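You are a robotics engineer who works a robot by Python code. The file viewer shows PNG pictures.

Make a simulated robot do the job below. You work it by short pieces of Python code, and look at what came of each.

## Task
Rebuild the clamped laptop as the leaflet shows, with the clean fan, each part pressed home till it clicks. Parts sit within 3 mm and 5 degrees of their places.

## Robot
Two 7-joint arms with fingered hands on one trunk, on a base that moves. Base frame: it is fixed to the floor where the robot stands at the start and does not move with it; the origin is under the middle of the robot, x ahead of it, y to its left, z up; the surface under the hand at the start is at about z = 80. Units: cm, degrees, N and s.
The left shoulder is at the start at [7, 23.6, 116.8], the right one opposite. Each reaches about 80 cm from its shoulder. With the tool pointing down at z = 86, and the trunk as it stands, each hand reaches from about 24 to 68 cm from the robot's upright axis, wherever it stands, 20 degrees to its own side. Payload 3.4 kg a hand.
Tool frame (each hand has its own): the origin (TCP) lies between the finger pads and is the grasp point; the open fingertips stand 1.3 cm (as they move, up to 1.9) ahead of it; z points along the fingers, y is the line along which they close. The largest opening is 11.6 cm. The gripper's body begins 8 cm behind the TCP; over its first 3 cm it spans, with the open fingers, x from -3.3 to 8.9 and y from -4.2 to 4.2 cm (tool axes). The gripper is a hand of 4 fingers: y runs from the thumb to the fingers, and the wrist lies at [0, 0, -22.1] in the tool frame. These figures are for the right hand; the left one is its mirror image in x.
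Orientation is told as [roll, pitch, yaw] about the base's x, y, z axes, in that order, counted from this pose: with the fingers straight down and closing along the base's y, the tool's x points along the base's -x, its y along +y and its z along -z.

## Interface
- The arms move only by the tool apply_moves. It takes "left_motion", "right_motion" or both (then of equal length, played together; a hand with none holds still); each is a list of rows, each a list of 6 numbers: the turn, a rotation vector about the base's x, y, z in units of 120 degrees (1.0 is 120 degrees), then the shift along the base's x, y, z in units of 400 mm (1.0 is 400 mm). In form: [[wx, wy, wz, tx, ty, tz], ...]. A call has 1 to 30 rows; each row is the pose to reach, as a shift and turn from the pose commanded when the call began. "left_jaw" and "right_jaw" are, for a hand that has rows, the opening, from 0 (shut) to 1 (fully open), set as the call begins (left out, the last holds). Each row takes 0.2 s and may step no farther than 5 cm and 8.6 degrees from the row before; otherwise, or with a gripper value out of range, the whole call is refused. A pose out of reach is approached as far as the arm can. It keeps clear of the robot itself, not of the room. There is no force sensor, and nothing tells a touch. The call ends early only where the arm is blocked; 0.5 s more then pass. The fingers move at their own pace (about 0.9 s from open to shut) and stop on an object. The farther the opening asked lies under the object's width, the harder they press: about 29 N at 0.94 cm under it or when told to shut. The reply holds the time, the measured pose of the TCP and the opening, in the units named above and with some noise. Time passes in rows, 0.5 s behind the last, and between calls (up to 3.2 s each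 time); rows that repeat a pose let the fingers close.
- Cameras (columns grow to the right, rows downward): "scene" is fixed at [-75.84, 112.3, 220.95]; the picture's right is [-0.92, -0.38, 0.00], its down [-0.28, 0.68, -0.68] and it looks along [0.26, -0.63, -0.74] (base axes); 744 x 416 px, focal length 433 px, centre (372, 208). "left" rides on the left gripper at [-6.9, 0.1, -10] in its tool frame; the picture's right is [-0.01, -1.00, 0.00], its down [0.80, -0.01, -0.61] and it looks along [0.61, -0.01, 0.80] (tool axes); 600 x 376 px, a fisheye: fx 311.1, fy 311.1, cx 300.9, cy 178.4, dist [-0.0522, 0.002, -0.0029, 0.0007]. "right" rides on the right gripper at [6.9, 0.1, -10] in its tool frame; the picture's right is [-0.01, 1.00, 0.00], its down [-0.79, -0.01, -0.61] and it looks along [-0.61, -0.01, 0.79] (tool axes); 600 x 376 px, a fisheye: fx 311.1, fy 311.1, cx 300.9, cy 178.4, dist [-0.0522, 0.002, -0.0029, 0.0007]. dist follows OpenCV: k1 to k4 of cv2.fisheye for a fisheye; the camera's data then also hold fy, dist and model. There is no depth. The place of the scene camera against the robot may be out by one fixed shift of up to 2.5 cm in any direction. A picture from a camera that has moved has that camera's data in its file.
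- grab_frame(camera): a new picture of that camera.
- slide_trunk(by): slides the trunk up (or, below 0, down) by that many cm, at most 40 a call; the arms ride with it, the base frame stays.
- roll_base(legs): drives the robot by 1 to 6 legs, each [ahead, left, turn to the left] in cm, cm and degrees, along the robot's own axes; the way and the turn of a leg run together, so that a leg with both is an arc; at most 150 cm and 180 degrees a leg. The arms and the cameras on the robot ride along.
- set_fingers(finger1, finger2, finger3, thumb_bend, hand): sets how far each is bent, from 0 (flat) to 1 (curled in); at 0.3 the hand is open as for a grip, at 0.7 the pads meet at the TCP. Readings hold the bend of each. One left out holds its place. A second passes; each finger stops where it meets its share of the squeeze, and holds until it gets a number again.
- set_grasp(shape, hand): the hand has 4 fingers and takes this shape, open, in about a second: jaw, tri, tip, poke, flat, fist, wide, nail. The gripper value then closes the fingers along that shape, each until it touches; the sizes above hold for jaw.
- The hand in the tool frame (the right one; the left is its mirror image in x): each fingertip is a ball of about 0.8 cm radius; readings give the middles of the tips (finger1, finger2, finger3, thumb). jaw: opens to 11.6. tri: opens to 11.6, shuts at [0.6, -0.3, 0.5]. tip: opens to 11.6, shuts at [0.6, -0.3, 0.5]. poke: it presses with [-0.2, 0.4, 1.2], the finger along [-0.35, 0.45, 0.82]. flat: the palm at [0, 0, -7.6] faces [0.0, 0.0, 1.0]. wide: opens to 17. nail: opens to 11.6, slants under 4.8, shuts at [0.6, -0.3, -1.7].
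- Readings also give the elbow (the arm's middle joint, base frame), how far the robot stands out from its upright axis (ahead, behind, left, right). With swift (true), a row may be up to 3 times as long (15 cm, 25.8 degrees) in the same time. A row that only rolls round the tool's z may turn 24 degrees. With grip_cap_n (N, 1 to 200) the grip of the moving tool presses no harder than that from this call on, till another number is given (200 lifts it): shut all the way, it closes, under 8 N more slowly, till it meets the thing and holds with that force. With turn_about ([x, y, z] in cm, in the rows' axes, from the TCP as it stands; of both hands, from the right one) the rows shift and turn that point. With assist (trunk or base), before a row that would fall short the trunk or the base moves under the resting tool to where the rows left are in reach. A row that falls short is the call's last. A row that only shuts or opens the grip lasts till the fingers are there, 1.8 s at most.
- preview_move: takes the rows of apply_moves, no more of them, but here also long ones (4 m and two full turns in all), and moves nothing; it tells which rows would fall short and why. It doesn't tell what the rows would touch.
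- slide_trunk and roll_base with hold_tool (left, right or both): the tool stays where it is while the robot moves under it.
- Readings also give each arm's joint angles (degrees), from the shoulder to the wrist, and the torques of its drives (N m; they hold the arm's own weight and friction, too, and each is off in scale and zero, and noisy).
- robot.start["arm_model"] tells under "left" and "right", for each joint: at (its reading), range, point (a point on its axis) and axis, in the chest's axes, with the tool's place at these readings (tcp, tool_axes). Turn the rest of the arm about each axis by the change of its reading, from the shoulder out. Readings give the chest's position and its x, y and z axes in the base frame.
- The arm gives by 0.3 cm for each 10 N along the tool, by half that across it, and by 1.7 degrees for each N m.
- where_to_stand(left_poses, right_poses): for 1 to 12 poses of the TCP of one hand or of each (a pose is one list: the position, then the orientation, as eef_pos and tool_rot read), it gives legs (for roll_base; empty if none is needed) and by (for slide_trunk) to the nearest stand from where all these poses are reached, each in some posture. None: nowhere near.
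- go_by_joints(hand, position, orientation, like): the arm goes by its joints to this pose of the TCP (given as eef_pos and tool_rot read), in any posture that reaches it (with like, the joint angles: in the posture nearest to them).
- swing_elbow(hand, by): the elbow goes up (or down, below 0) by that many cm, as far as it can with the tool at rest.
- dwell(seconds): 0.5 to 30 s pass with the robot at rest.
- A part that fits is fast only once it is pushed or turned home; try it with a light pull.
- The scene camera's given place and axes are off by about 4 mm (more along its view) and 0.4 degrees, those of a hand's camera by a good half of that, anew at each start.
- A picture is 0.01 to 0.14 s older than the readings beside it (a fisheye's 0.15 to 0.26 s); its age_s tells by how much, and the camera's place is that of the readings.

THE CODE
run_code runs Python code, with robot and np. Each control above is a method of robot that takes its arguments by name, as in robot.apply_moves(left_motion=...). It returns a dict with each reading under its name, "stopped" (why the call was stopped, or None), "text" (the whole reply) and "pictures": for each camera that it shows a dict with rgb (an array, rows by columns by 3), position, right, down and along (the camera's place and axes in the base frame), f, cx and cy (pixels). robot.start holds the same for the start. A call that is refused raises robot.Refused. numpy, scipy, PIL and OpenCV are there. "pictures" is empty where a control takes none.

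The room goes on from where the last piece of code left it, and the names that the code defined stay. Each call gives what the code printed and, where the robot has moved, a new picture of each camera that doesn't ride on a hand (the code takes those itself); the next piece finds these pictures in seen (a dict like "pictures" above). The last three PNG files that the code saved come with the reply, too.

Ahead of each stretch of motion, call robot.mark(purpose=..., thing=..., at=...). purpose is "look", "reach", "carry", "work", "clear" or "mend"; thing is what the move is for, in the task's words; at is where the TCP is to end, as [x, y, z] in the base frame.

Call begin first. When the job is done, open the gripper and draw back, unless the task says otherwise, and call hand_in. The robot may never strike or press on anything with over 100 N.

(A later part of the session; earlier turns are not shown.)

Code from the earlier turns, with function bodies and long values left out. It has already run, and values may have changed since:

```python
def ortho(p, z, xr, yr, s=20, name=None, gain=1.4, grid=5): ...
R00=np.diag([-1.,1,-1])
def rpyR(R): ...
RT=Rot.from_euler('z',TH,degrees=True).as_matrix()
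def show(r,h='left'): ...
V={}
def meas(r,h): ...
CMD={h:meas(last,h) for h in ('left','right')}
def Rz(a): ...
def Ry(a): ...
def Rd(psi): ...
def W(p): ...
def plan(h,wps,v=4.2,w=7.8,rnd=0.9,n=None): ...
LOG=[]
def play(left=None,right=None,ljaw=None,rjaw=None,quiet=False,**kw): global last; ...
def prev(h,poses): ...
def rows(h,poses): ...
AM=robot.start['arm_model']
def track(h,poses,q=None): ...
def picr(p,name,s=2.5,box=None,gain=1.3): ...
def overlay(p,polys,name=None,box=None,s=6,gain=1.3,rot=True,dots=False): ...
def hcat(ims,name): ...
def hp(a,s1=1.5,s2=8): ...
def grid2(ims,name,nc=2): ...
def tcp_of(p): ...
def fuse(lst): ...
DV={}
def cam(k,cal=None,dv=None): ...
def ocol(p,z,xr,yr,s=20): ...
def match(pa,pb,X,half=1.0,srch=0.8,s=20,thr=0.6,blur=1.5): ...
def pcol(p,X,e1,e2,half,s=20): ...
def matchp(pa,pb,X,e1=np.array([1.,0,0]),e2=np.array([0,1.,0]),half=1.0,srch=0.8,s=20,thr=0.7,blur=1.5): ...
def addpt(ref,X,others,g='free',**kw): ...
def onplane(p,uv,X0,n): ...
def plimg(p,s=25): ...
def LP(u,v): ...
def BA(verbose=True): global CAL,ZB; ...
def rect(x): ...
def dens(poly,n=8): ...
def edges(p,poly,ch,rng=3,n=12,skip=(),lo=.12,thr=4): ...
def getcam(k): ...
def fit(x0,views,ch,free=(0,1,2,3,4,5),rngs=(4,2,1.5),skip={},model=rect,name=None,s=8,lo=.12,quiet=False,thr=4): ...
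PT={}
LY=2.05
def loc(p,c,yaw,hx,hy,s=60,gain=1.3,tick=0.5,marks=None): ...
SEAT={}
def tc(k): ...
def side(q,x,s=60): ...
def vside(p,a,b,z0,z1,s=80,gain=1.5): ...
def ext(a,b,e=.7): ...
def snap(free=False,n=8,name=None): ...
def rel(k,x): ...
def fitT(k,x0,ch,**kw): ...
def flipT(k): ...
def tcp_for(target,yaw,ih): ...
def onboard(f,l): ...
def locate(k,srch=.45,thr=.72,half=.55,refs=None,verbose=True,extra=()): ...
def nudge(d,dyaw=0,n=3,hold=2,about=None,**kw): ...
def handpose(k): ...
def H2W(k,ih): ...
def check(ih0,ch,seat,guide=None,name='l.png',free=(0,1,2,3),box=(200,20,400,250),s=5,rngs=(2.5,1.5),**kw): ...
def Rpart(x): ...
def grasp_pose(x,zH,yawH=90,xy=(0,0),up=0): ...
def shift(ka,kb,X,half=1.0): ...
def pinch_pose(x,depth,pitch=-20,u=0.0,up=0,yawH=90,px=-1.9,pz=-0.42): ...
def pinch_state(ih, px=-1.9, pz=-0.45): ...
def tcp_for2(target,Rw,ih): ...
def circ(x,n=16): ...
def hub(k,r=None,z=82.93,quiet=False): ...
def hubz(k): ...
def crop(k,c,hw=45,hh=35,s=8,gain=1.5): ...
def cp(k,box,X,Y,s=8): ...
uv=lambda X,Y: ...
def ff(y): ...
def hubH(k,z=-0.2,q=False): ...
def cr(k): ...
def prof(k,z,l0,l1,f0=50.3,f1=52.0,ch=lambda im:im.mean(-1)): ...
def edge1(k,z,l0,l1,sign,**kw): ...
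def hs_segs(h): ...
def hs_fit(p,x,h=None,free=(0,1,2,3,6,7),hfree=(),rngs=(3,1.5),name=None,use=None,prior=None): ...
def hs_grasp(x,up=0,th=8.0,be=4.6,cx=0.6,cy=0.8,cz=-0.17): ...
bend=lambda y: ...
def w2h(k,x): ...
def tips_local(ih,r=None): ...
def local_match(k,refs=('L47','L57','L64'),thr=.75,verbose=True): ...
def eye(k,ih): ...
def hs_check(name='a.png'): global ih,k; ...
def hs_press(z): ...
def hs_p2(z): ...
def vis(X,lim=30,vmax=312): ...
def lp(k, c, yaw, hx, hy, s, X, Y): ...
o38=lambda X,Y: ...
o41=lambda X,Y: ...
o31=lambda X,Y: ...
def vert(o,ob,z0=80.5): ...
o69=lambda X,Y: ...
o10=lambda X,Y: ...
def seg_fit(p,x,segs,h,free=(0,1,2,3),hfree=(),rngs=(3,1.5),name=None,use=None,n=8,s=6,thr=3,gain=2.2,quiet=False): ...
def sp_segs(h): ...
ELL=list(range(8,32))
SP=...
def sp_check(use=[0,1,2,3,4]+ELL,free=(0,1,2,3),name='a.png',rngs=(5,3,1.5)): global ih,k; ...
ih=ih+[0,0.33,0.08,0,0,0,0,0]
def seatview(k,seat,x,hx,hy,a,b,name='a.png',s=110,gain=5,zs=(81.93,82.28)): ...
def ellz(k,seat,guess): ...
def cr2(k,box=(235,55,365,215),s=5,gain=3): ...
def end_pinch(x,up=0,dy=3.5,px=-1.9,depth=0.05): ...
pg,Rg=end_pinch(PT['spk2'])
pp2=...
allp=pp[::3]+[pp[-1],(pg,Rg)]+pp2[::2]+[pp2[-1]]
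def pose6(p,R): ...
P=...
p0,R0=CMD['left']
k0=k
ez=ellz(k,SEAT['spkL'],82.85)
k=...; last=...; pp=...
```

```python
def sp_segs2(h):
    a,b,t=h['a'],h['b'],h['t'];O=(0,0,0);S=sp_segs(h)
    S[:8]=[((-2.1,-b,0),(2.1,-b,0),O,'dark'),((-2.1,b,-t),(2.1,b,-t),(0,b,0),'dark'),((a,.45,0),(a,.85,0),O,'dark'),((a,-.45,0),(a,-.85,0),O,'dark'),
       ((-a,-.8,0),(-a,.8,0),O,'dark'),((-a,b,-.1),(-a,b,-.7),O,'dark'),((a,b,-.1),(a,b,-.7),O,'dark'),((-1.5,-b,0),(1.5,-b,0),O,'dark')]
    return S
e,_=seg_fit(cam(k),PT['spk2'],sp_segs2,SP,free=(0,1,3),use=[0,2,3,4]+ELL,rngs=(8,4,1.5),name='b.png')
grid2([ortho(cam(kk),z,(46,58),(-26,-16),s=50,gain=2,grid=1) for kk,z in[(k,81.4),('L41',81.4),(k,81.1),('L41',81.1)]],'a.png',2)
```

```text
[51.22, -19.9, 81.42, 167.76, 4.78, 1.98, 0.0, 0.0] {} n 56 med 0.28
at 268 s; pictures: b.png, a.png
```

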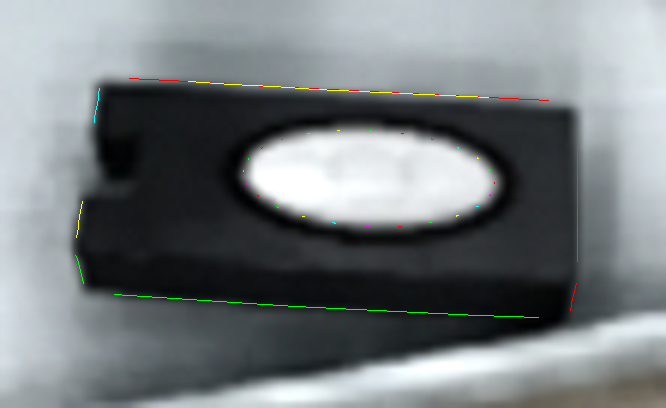

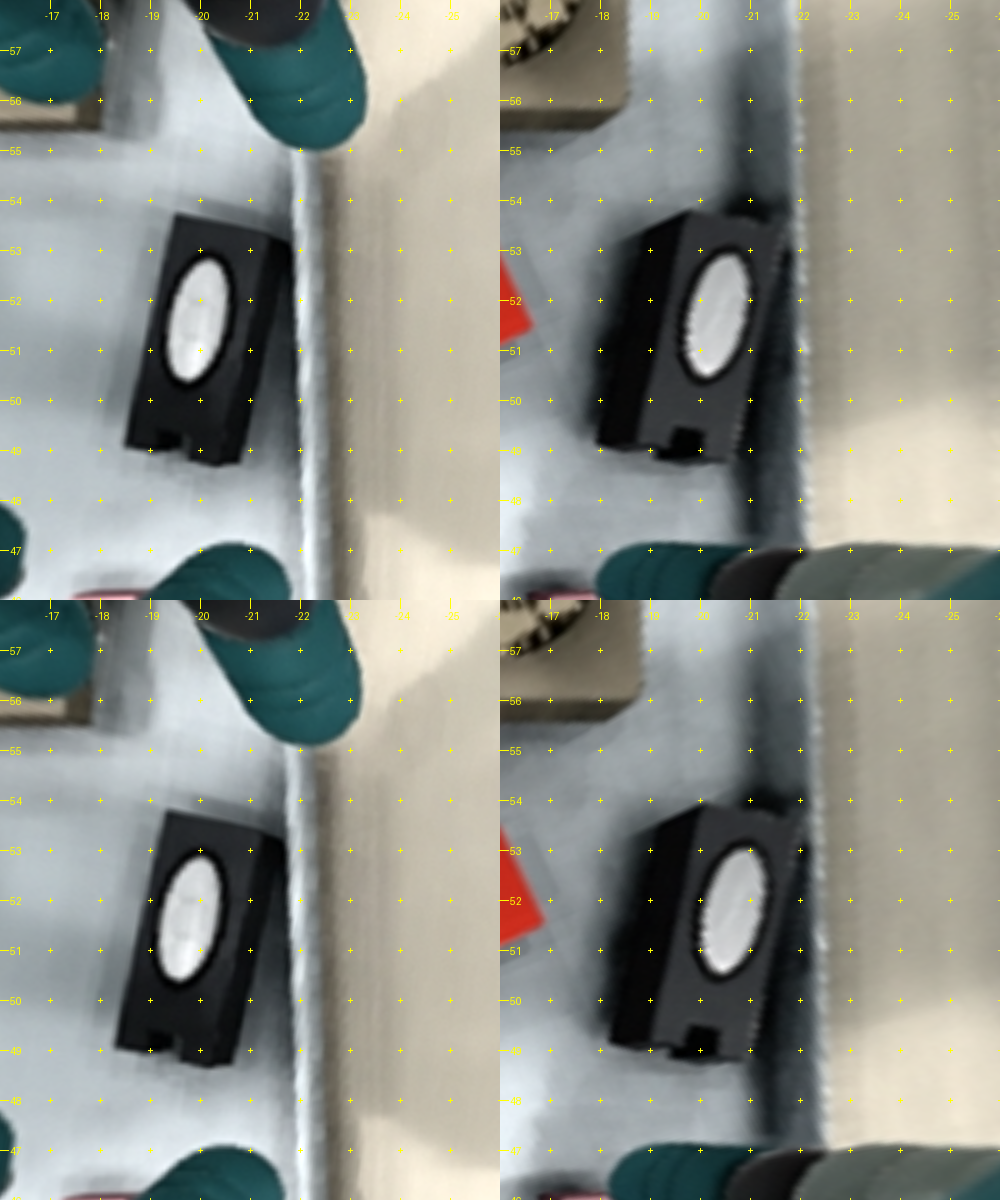

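```python
PT['spk2']=e.copy()
def end_pinch(x,up=0,dy=2.5,px=-1.9,depth=0.05,pitch=-5):
    Rp=Rpart(x);RH=Rp@Rz(90+dy)@Ry(pitch)
    c=x[:3]+Rp@np.array([-0.04,-3.0*np.tan(np.radians(dy)),-depth+up])
    return c-RH@np.array([px,0,-0.47]),RH@R00
pg,Rg=end_pinch(PT['spk2'])
pp=plan('left',[(pg+[0.08,0,1.3],Rg,1.5)]);play(left=pp+[pp[-1]]*2)
def sp2_check(use=[0,2,3,4]+ELL,free=(0,1,2,3),name='a.png',rngs=(5,3,1.5),box=(195,85,405,235)):
    global k,ih
    k=snap()
    if isinstance(ih,tuple): ih=w2h(k,ih[0])
    ih,_=seg_fit(flipT(k),ih,sp_segs2,SP,free=free,use=use,rngs=rngs)
    print(tips_local(ih).tolist(),np.round(H2W(k,ih),2).tolist())
    hcat([overlay(flipT(k),[ih[:3]+np.linspace(s_[0],s_[1],8)@Rpart(ih).T for s_ in sp_segs2(SP)],None,box=box,s=6,gain=2.4)],name)
ih=(PT['spk2'],);sp2_check(box=(170,60,430,235))
```

```text
t 269.0 stopped None | posT [ 51.08 -21.71  83.19] rpyT [ -0.1  -5.1 -99.7] w 5.4
  q [64.7, 11.8, -83.0, 91.1, 67.3, -87.1, 67.4] tq [15.3, -0.83, 4.25, 3.11, 0.02, 0.14, 0.06] tips [[-1.91, 3.48, 0.5], [1.94, 3.51, 0.49], [1.91, -3.52, 0.53], [-1.92, -3.53, 0.49]]
  err [ 0.03 -0.1  -0.11] [-0.1  0.1  0. ]
L135 tcp [ 50.99 -21.73  83.24] [ -0.1  -5.1 -99.7] -cmd [-0.06 -0.12 -0.07]
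[-1.8, -0.06, -1.61, -92.53, 4.78, 1.98, -5.14, -0.11] {} n 56 med 0.23
[[-3.7, 3.44, 1.43], [-3.56, -0.39, 1.1], [3.46, -0.05, 1.08], [3.31, 3.76, 1.46]] [51.21, -20.09, 81.47, 167.76, 4.78, 1.98, 0.0, -0.0]
at 269 s; pictures: scene, a.png
```

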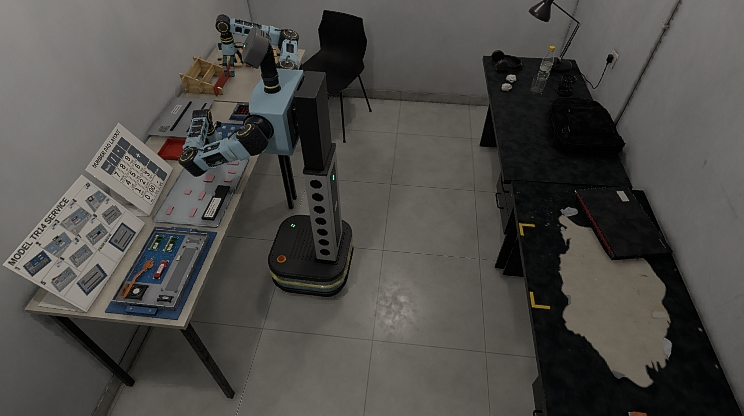

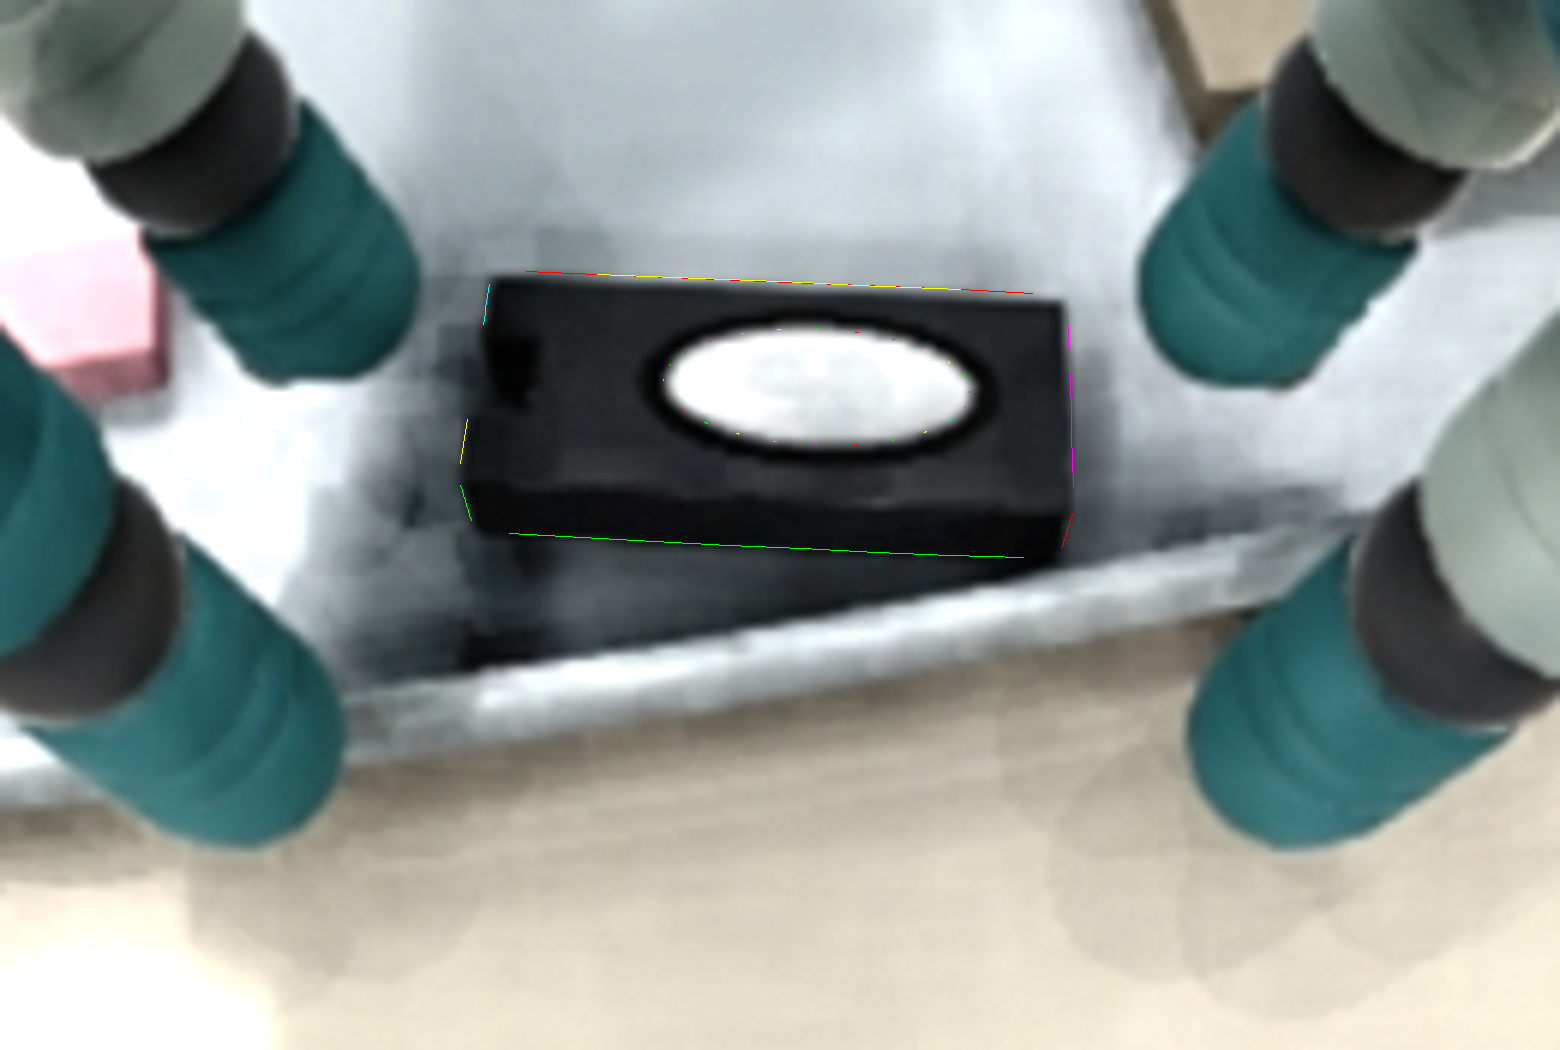

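```python
SP2=dict(SP,ez=0.02)
def sp_segs2(h):
    a,b,t=h['a'],h['b'],h['t'];O=(0,0,0)
    S=[((-2.1,-b,0),(2.1,-b,0),O,'dark'),((-0.5,b,-t),(2.1,b,-t),(0,b,0),'dark'),((a,.45,0),(a,.85,0),O,'dark'),((a,-.45,0),(a,-.85,0),O,'dark'),
       ((-a,-.8,0),(-a,.8,0),O,'dark'),((-2.1,b,0),(2.1,b,0),O,'bright'),((a,b,-.1),(a,b,-.7),O,'dark'),((-1.5,-b,0),(1.5,-b,0),O,'dark')]
    for an in np.linspace(0,2*np.pi,25)[:-1]:
        P=lambda q:(h['eu']+h['ea']*np.cos(q),h['eb']*np.sin(q),h.get('ez',.02));S.append((P(an),P(an+.02),(h['eu'],0,0),'bright'))
    return S
e1,SP2=seg_fit(flipT(k),ih,sp_segs2,SP2,free=(0,1,2,3),hfree=('ez','eu','ea','eb'),use=[0,1,2,3,4,5]+ELL,rngs=(2.5,1.5),thr=1.5,name='a.png',s=9)
print(tips_local(e1),np.round(H2W(k,e1),2))
```

```text
[-1.78, -0.07, -1.64, -92.9, 4.78, 1.98, -5.14, -0.11] {'ez': 0.11, 'eu': -0.39, 'ea': 1.2, 'eb': 0.53} n 71 med 0.19
[[-3.73  3.39  1.46]
 [-3.56 -0.45  1.12]
 [ 3.46 -0.06  1.1 ]
 [ 3.27  3.75  1.49]] [ 5.1200e+01 -2.0120e+01  8.1440e+01  1.6739e+02  4.7800e+00  1.9800e+00
 -0.0000e+00  3.0000e-02]
at 269 s; pictures: a.png
```

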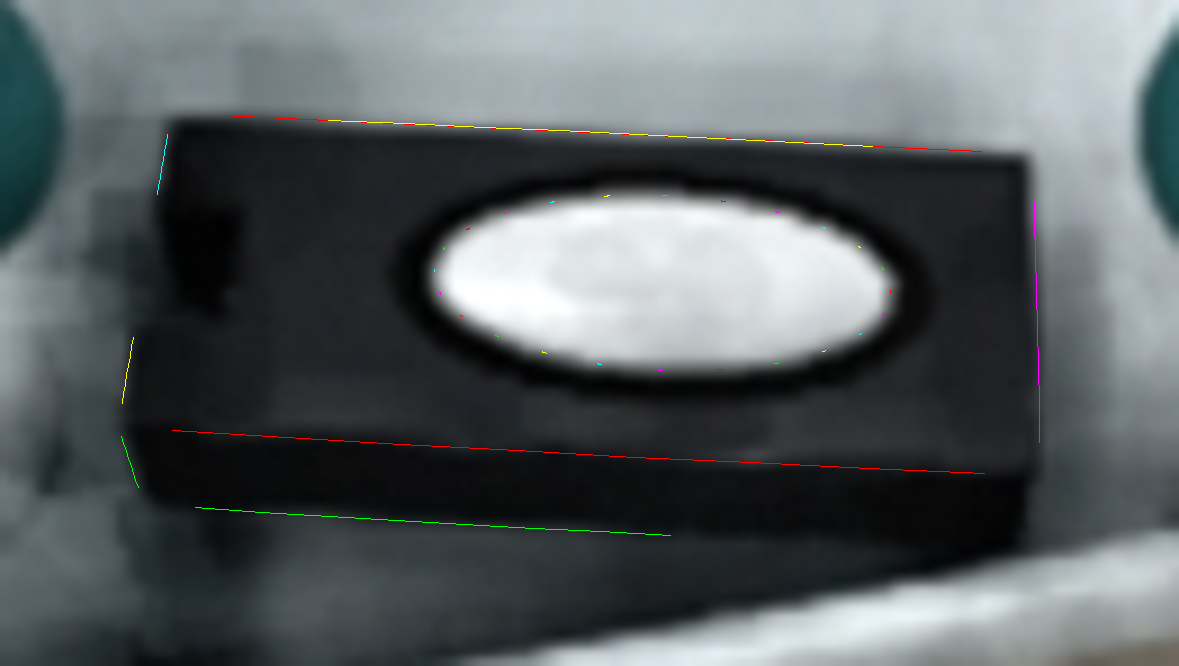

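```python
SP=dict(SP2);ih=e1.copy()
p0,R0=CMD['left'];RH=R0@R00.T;piv=p0+RH@[-1.9,-3.5,-0.47]
nudge([0.03,-0.04,-1.14],dyaw=-1.6,about=piv,n=4,hold=2)
ih=ih+[-0.1,0,1.14,1.6,0,0,0,0];sp2_check(use=[0,2,3,4,5]+ELL,box=(170,70,430,245))
```

```text
t 270.3 stopped None | posT [ 51.   -21.71  82.1 ] rpyT [  -0.3   -4.9 -101.3] w 5.4
  q [64.0, 11.3, -83.8, 89.8, 66.9, -86.1, 65.3] tq [15.49, -1.04, 4.0, 3.16, 0.09, 0.09, -0.05] tips [[-1.91, 3.48, 0.5], [1.94, 3.51, 0.49], [1.91, -3.52, 0.53], [-1.92, -3.53, 0.49]]
  err [-0.01  0.02 -0.06] [0.2 0.3 0. ]
L136 tcp [ 51.   -21.77  82.13] [  -0.2   -4.9 -101.3] -cmd [-0.01 -0.03 -0.04]
[-1.72, -0.08, -0.52, -91.02, 4.78, 1.98, -5.14, -0.11] {} n 56 med 0.14
[[-3.62, 3.55, 0.35], [-3.58, -0.29, 0.01], [3.45, -0.13, -0.03], [3.39, 3.68, 0.36]] [51.25, -20.12, 81.46, 167.67, 4.78, 1.98, -0.21, -0.26]
at 270 s; pictures: scene, a.png
```

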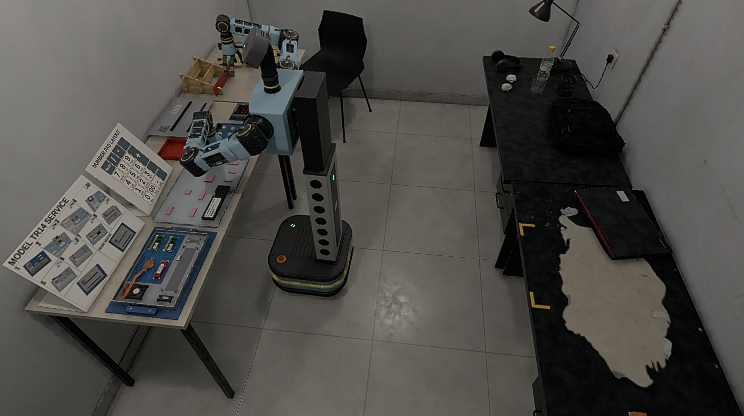

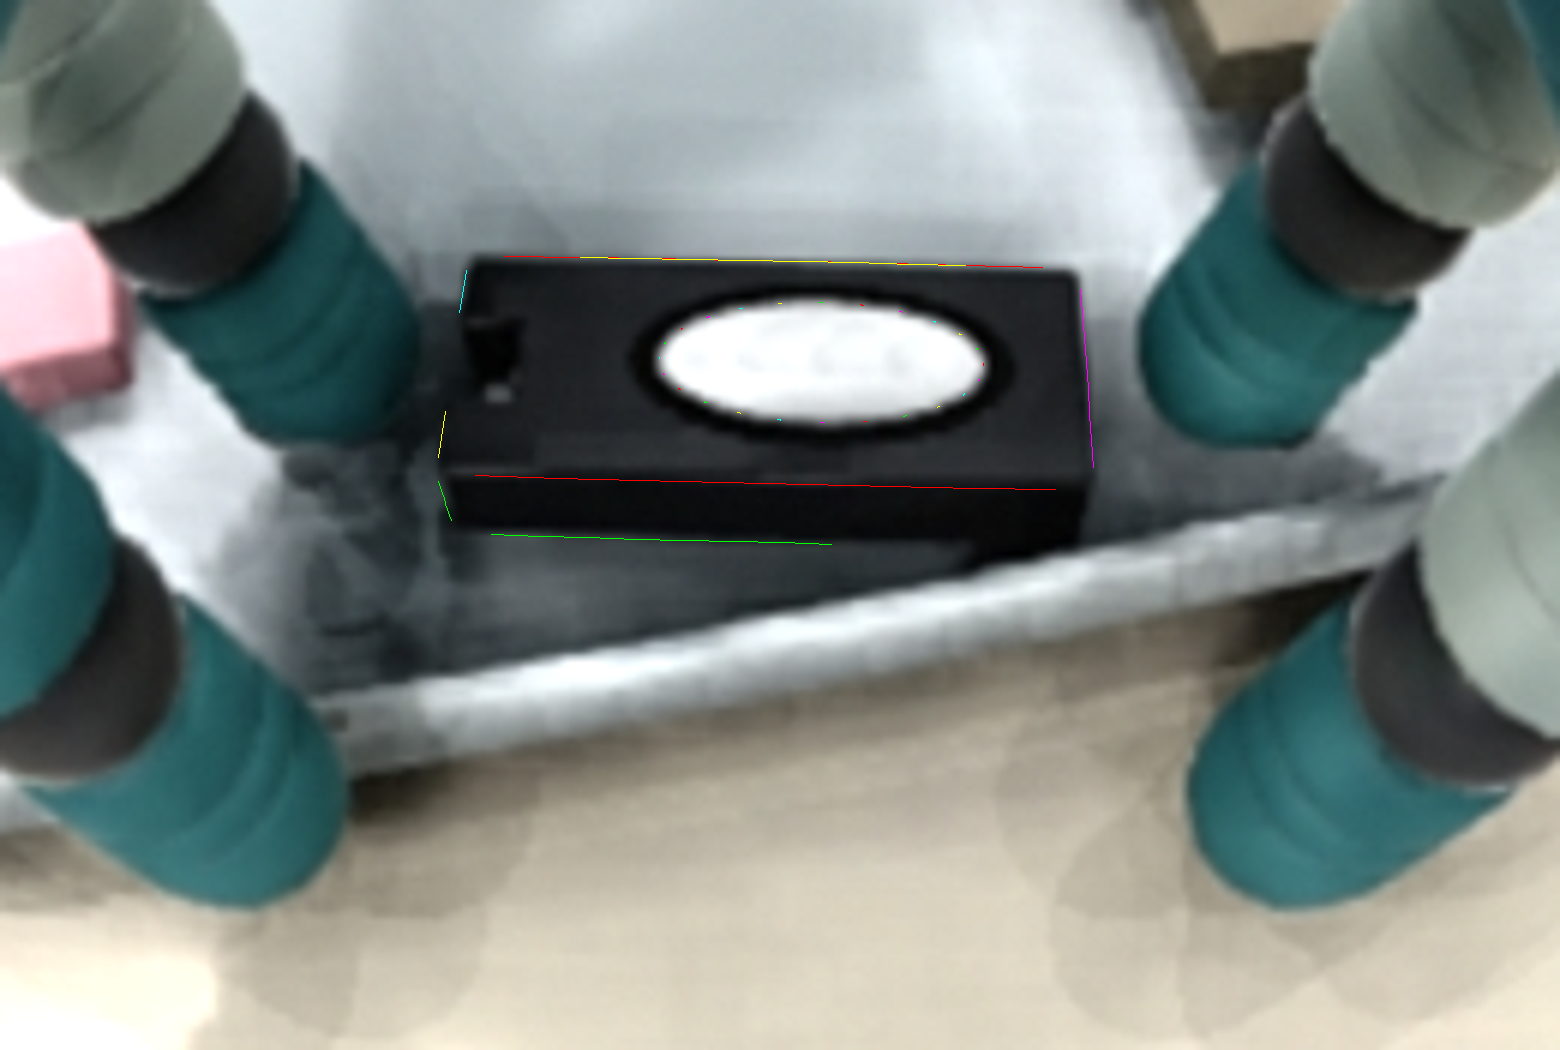

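```python
nudge([0,-0.1,-0.1],n=1,hold=1,quiet=True)
p0,R0=CMD['left']
play(left=[(p0+[0,0,z],R0) for z in(-0.03,-0.06,-0.1,-0.1,-0.1,-0.1,-0.1)],ljaw=0.29,grip_cap_n=4)
ih=ih+[-0.12,0.05,0.12,0,0,0,0,0];sp2_check(use=[0,5]+ELL,box=(170,70,430,245))
```

```text
t 273.9 stopped None | posT [ 51.02 -21.92  81.88] rpyT [-1.000e-01 -4.900e+00 -1.012e+02] w 3.58
  q [64.0, 10.8, -83.9, 89.2, 66.6, -86.0, 65.3] tq [13.79, -0.3, 2.97, 2.3, -0.13, 0.23, -0.03] tips [[-1.9, 2.46, 0.54], [1.97, 2.94, 0.44], [1.91, -2.93, 0.49], [-1.88, -2.54, 0.42]]
  err [ 0.01 -0.09 -0.08] [0.1 0.1 0.1]
L137 tcp [ 50.92 -21.91  81.99] [  -0.2   -4.9 -101.2] -cmd [-0.1  -0.08  0.03]
[-1.8, -0.07, -0.41, -89.77, 4.78, 1.98, -5.14, -0.11] {} n 36 med 0.11
[[-2.51, 3.71, 0.21], [-3.01, -0.15, -0.04], [2.86, -0.11, -0.1], [2.49, 3.66, 0.31]] [51.19, -20.17, 81.43, 168.98, 4.78, 1.98, -0.29, -0.31]
at 274 s; pictures: scene, a.png
```

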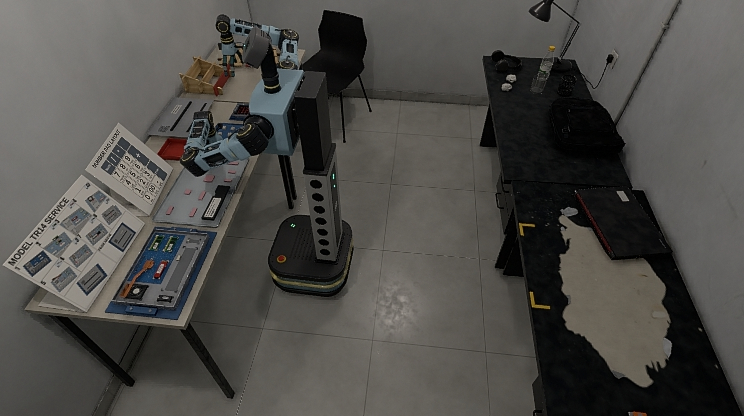

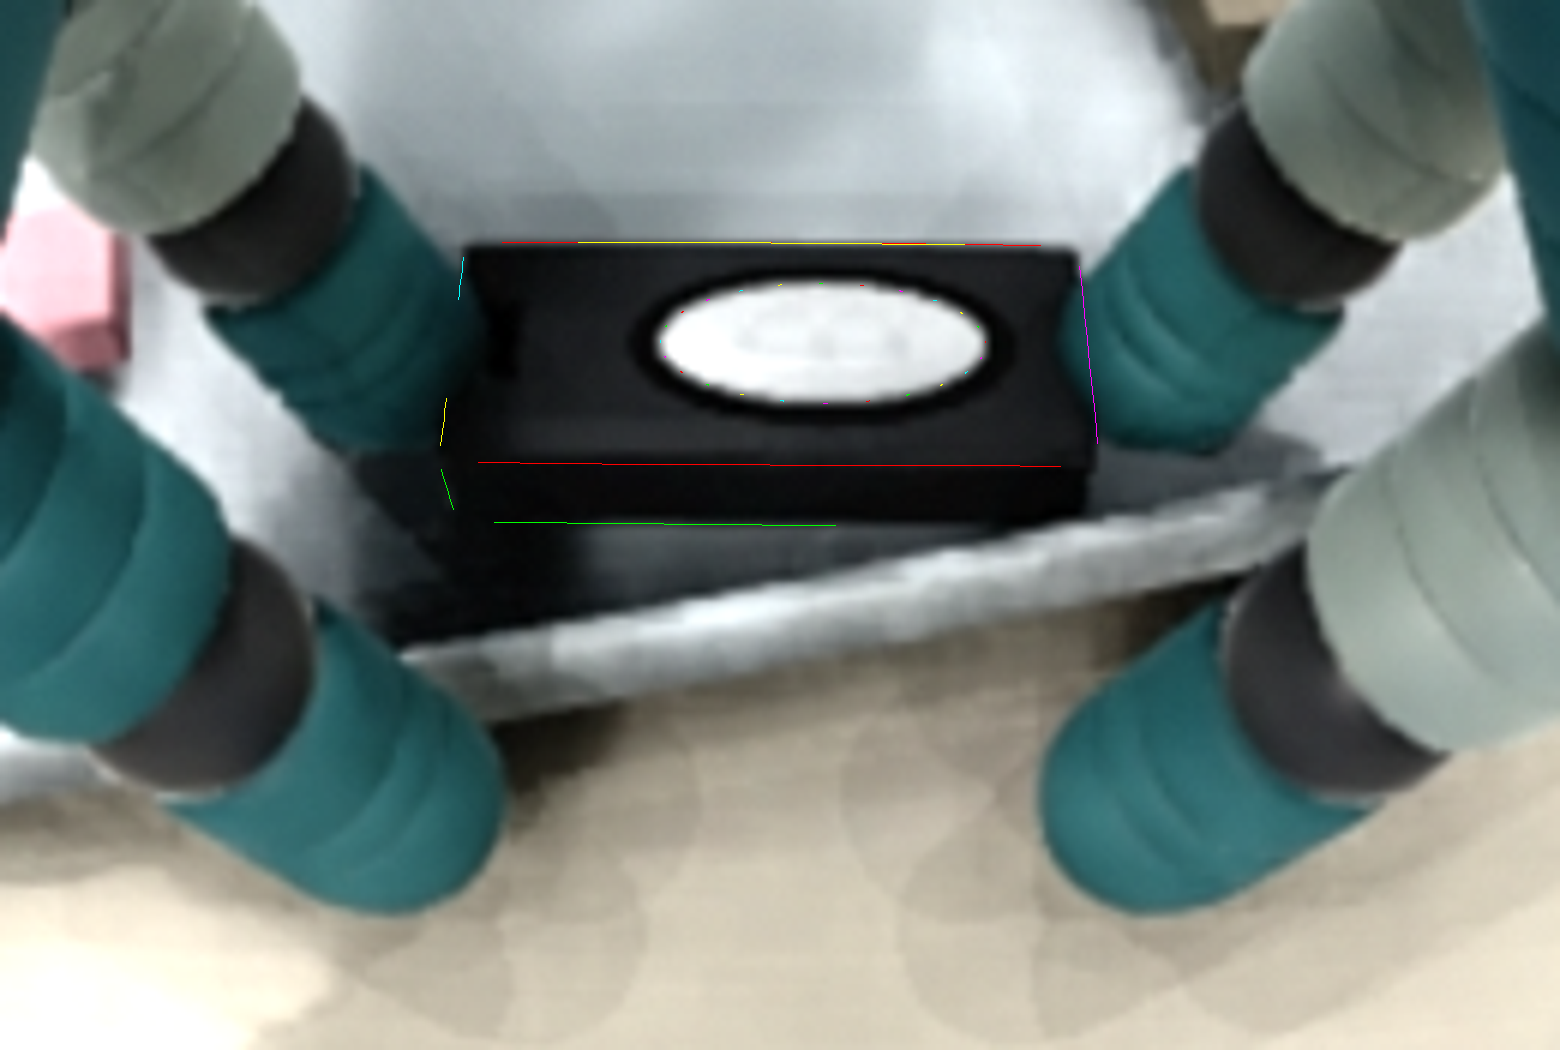

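```python
robot.mark(purpose='carry',thing='speaker',at=W(SEAT['spkR']+[0,1.9,1.7]))
p0,R0=CMD['left']
pp=plan('left',[(p0+[0,0.15,1.7],R0,0.8)],rnd=0.6);play(left=pp+[pp[-1]]*1)
ih0=ih.copy();sp2_check(use=[0,1,5]+ELL,free=(0,1,2,3,6),box=(170,70,430,245))
```

```text
t 275.5 stopped None | posT [ 51.03 -21.95  83.78] rpyT [  -0.4   -5.  -101.2] w 3.59
  q [65.1, 11.4, -82.5, 91.0, 67.8, -88.0, 65.9] tq [15.7, -1.29, 3.84, 2.56, 0.04, 0.11, -0.03] tips [[-1.9, 2.46, 0.54], [1.97, 2.94, 0.44], [1.9, -2.8, 0.49], [-1.88, -2.54, 0.42]]
  err [ 0.01 -0.26  0.12] [0.1 0.4 0.1]
L138 tcp [ 50.85 -21.93  83.83] [  -0.3   -4.9 -101.2] -cmd [-0.17 -0.25  0.17]
[-1.88, 0.0, -0.48, -90.27, 4.78, 1.98, -5.75, -0.11] {} n 41 med 0.14
[[-2.47, 3.75, 0.32], [-2.94, -0.11, 0.04], [2.8, -0.01, -0.01], [2.53, 3.74, 0.43]] [51.2, -20.14, 83.19, 168.46, 4.78, 1.98, -0.8, -0.42]
at 275 s; pictures: scene, a.png
```

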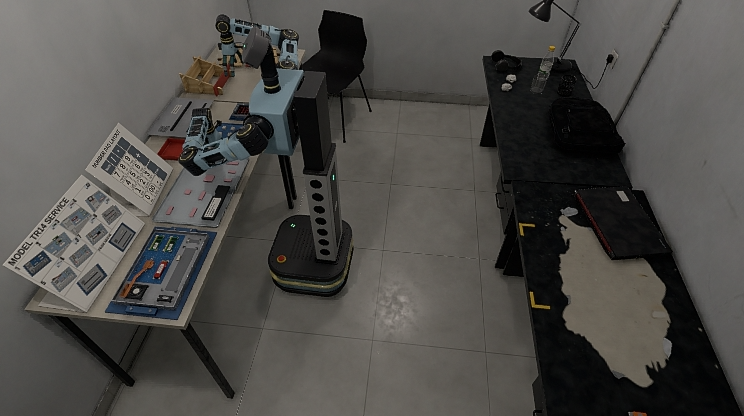

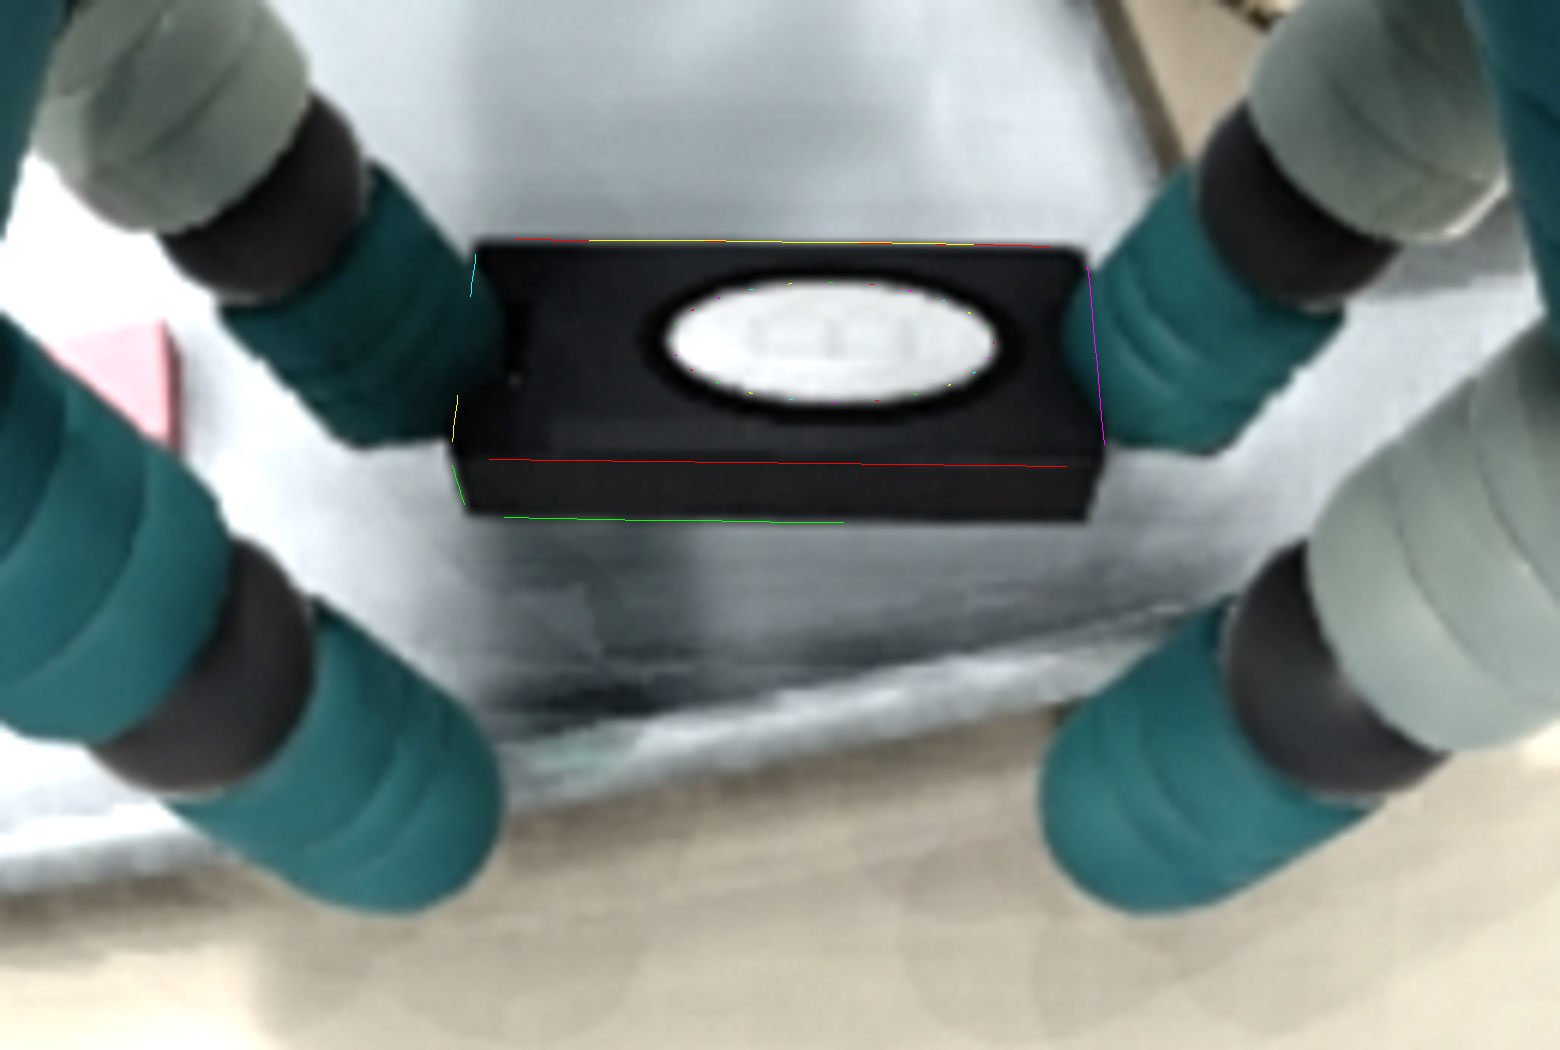

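```python
ih=np.r_[-1.85,-0.0,-0.45,-90.1,4.78,1.98,-5.4,0]
pf,Rf=tcp_for(np.r_[SEAT['spkR'][:2],84.1],LY,ih);pf=pf+[0.1,-0.1,-0.05];print(pf,rpyR(Rf))
p0,R0=CMD['left'];Rm=lambda a:Rz(a)@R0
pp=plan('left',[(p0+[-0.7,4,1.3],Rm(-10),3),(np.array([46,6,86.0]),Rm(-85)),(pf+[1,-9,2.2],Rm(-145)),(pf+[0,0,1.7],Rf),(pf,Rf,1.2)])
q,e_=track('left',pp);print(len(pp),q,e_)
r=robot.preview_move(left_motion=rows('left',pp));print(r['text'][:200])
if 'fall short' not in r['text']:
    play(left=pp+[pp[-1]]*2)
    sp2_check(use=[0,5]+ELL,free=(0,1,2,3),box=(170,70,430,245));locate(k,srch=.7);picr(V[k],'b.png')
    x=H2W(k,ih);print(x[:3]-SEAT['spkR'],x[3:])
```

```text
[40.66229741 32.00822964 84.672103  ] [-9.45277823e-03 -5.39999175e+00  9.21504458e+01]
25 [  65.4  104.8  -89.1  117.1   79.5  -68.3 -162.7] 0.0
every row is in reach
left fingertips at the last pose, as now bent (base frame): [[28.8, 41.9, 84.3], [29.5, 38.2, 83.9], [35.0, 39.8, 83.9], [33.6, 43.3, 84.4]]
t 281.9 stopped None | posT [40.56 31.96 84.58] rpyT [-0.1 -5.3 92.3] w 3.58
  q [62.3, 105.6, -86.0, 118.3, 79.9, -67.9, -161.8] tq [5.13, 4.62, 3.91, 0.82, -0.02, -0.06, -0.03] tips [[-1.9, 2.46, 0.54], [1.95, 2.75, 0.44], [1.9, -2.8, 0.49], [-1.88, -2.54, 0.42]]
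  err [-0.11 -0.05 -0.09] [-0.1 -0.1  0.1]
L139 tcp [40.61 31.91 84.69] [-0.1 -5.3 92.3] -cmd [-0.05 -0.1   0.02]
[-1.88, -0.03, -0.45, -91.01, 4.78, 1.98, -5.4, 0.0] {} n 27 med 0.16
[[-2.56, 3.73, 0.26], [-2.78, -0.12, -0.0], [2.77, 0.03, -0.04], [2.44, 3.78, 0.39]] [40.72, 30.09, 84.07, 1.33, 4.78, 1.98, -0.08, 0.04]
L139 located 62 inl 59 med 0.28 dv [-0.05 -0.02 -0.05 -0.04  0.   -0.12] tcp-cmd [-0.11 -0.12 -0.04]
[ 0.0293788  -0.24649272  2.08659465] [ 1.20384934  4.78        1.98       -0.11667324  0.04558497]
at 282 s; pictures: scene, a.png, b.png
```

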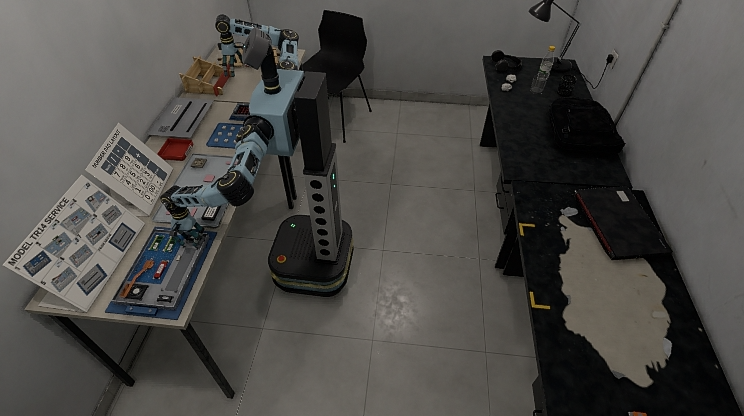

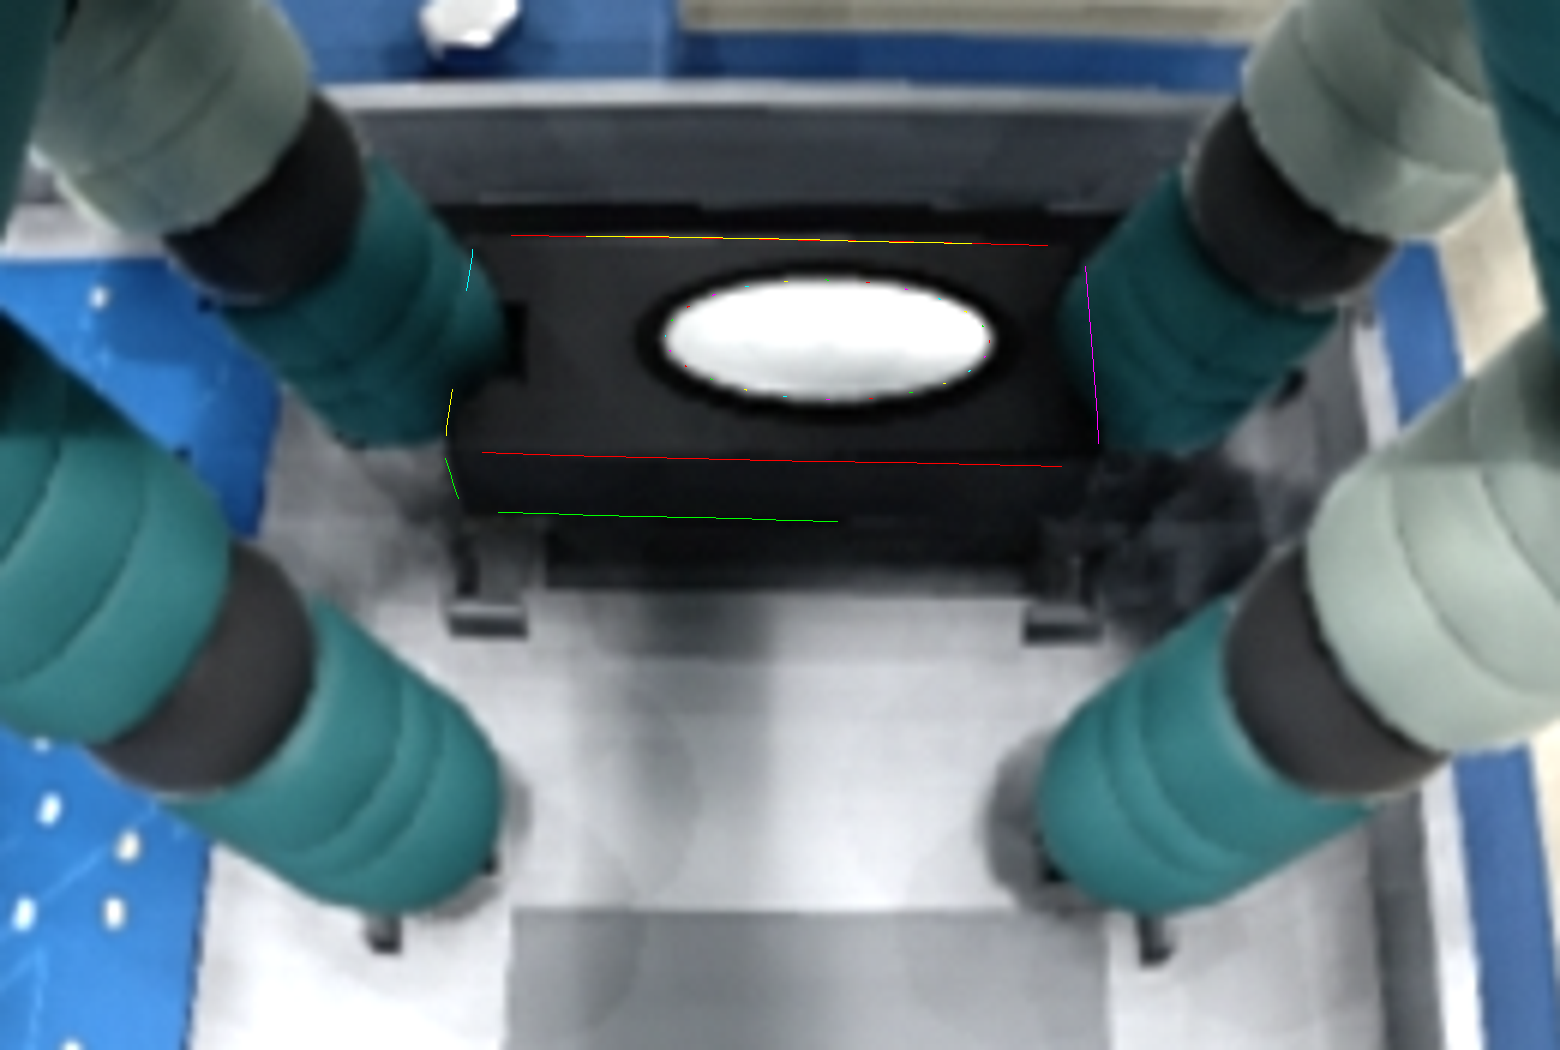

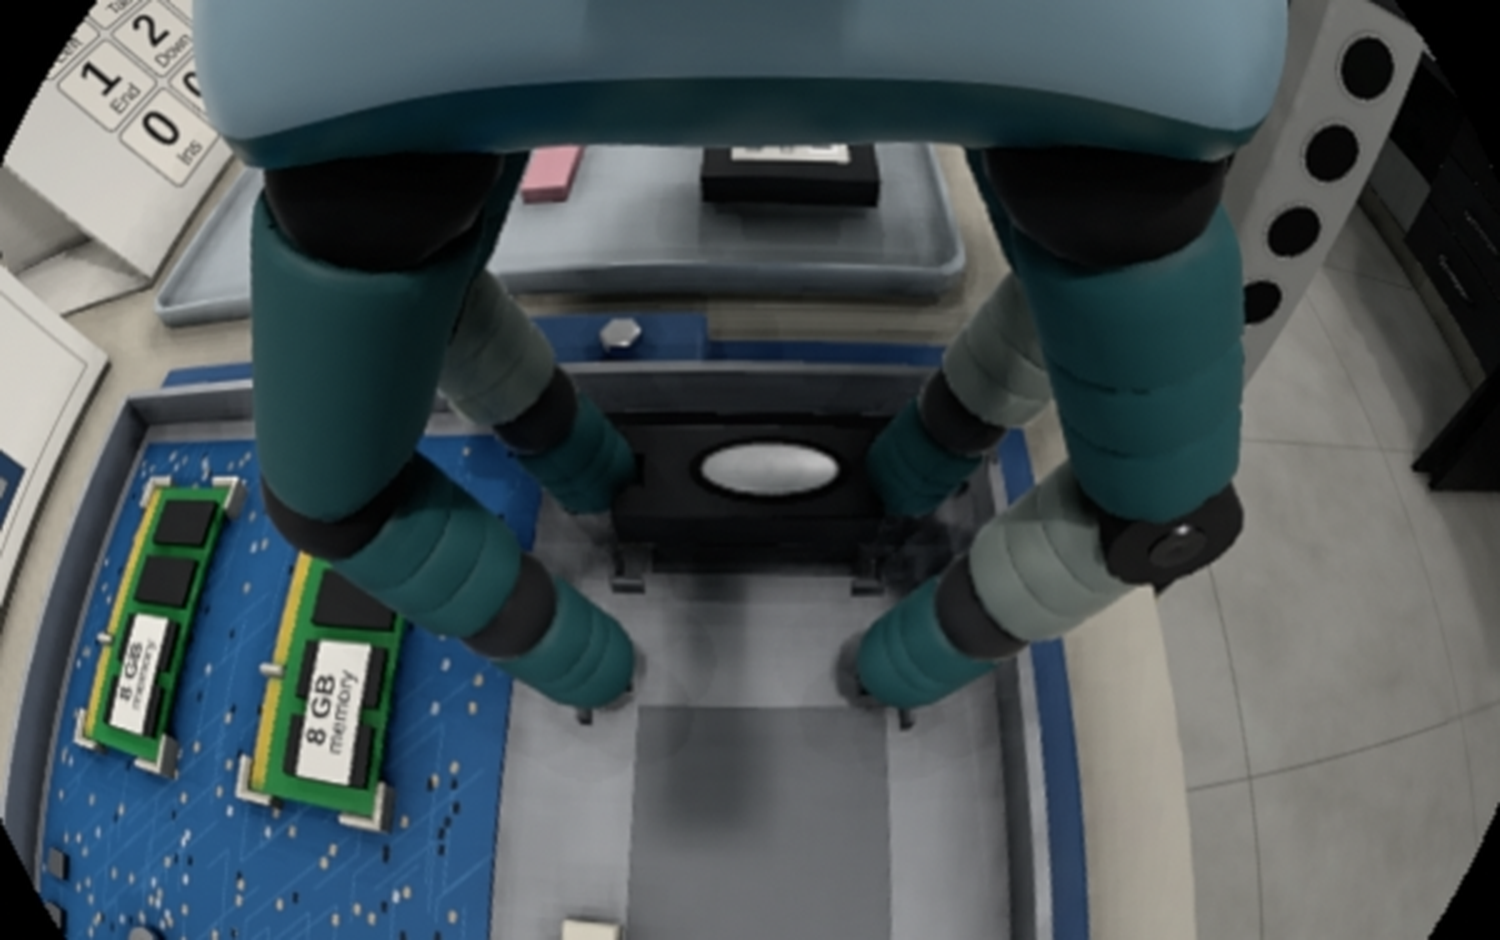

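```python
nudge([0.0,0.2,-0.6],dyaw=0.4,about=x[:3],n=4,hold=2)
k0=k;ih[3]=-90.6;sp2_check(use=[0,1,5]+ELL,free=(0,1,2,3),box=(190,90,410,235),name='b.png');DV[k]=DV[k0];locate(k)
x=H2W(k,ih);print(x[:3]-SEAT['spkR'],x[3:]);seatview(k,SEAT['spkR'],x,3.6,2.2,2.39,0.99,gain=3)
```

```text
t 283.1 stopped None | posT [40.66 32.19 84.2 ] rpyT [-0.1 -5.3 92.3] w 3.58
  q [61.9, 105.2, -86.6, 117.5, 79.6, -66.9, -162.0] tq [4.17, 4.13, 3.63, 0.55, -0.13, 0.04, 0.03] tips [[-1.9, 2.46, 0.54], [1.95, 2.75, 0.44], [1.9, -2.8, 0.49], [-1.88, -2.54, 0.42]]
  err [ 0.01 -0.02  0.13] [-0.1 -0.1 -0.3]
L140 tcp [40.56 32.17 84.13] [-0.  -5.3 92.3] -cmd [-0.09 -0.04  0.06]
[-1.88, -0.03, -0.46, -91.13, 4.78, 1.98, -5.4, 0.0] {} n 29 med 0.17
[[-2.57, 3.73, 0.27], [-2.78, -0.12, 0.0], [2.77, 0.04, -0.03], [2.43, 3.79, 0.39]] [40.67, 30.34, 83.5, 1.22, 4.78, 1.98, -0.06, 0.07]
L140 located 64 inl 60 med 0.27 dv [-0.01 -0.13 -0.03  0.   -0.05 -0.13] tcp-cmd [-0.09 -0.17  0.03]
[ 0.02820901 -0.09982553  1.54387542] [ 1.08803887  4.78        1.98       -0.06240659  0.02735428]
at 283 s; pictures: scene, b.png, a.png
```

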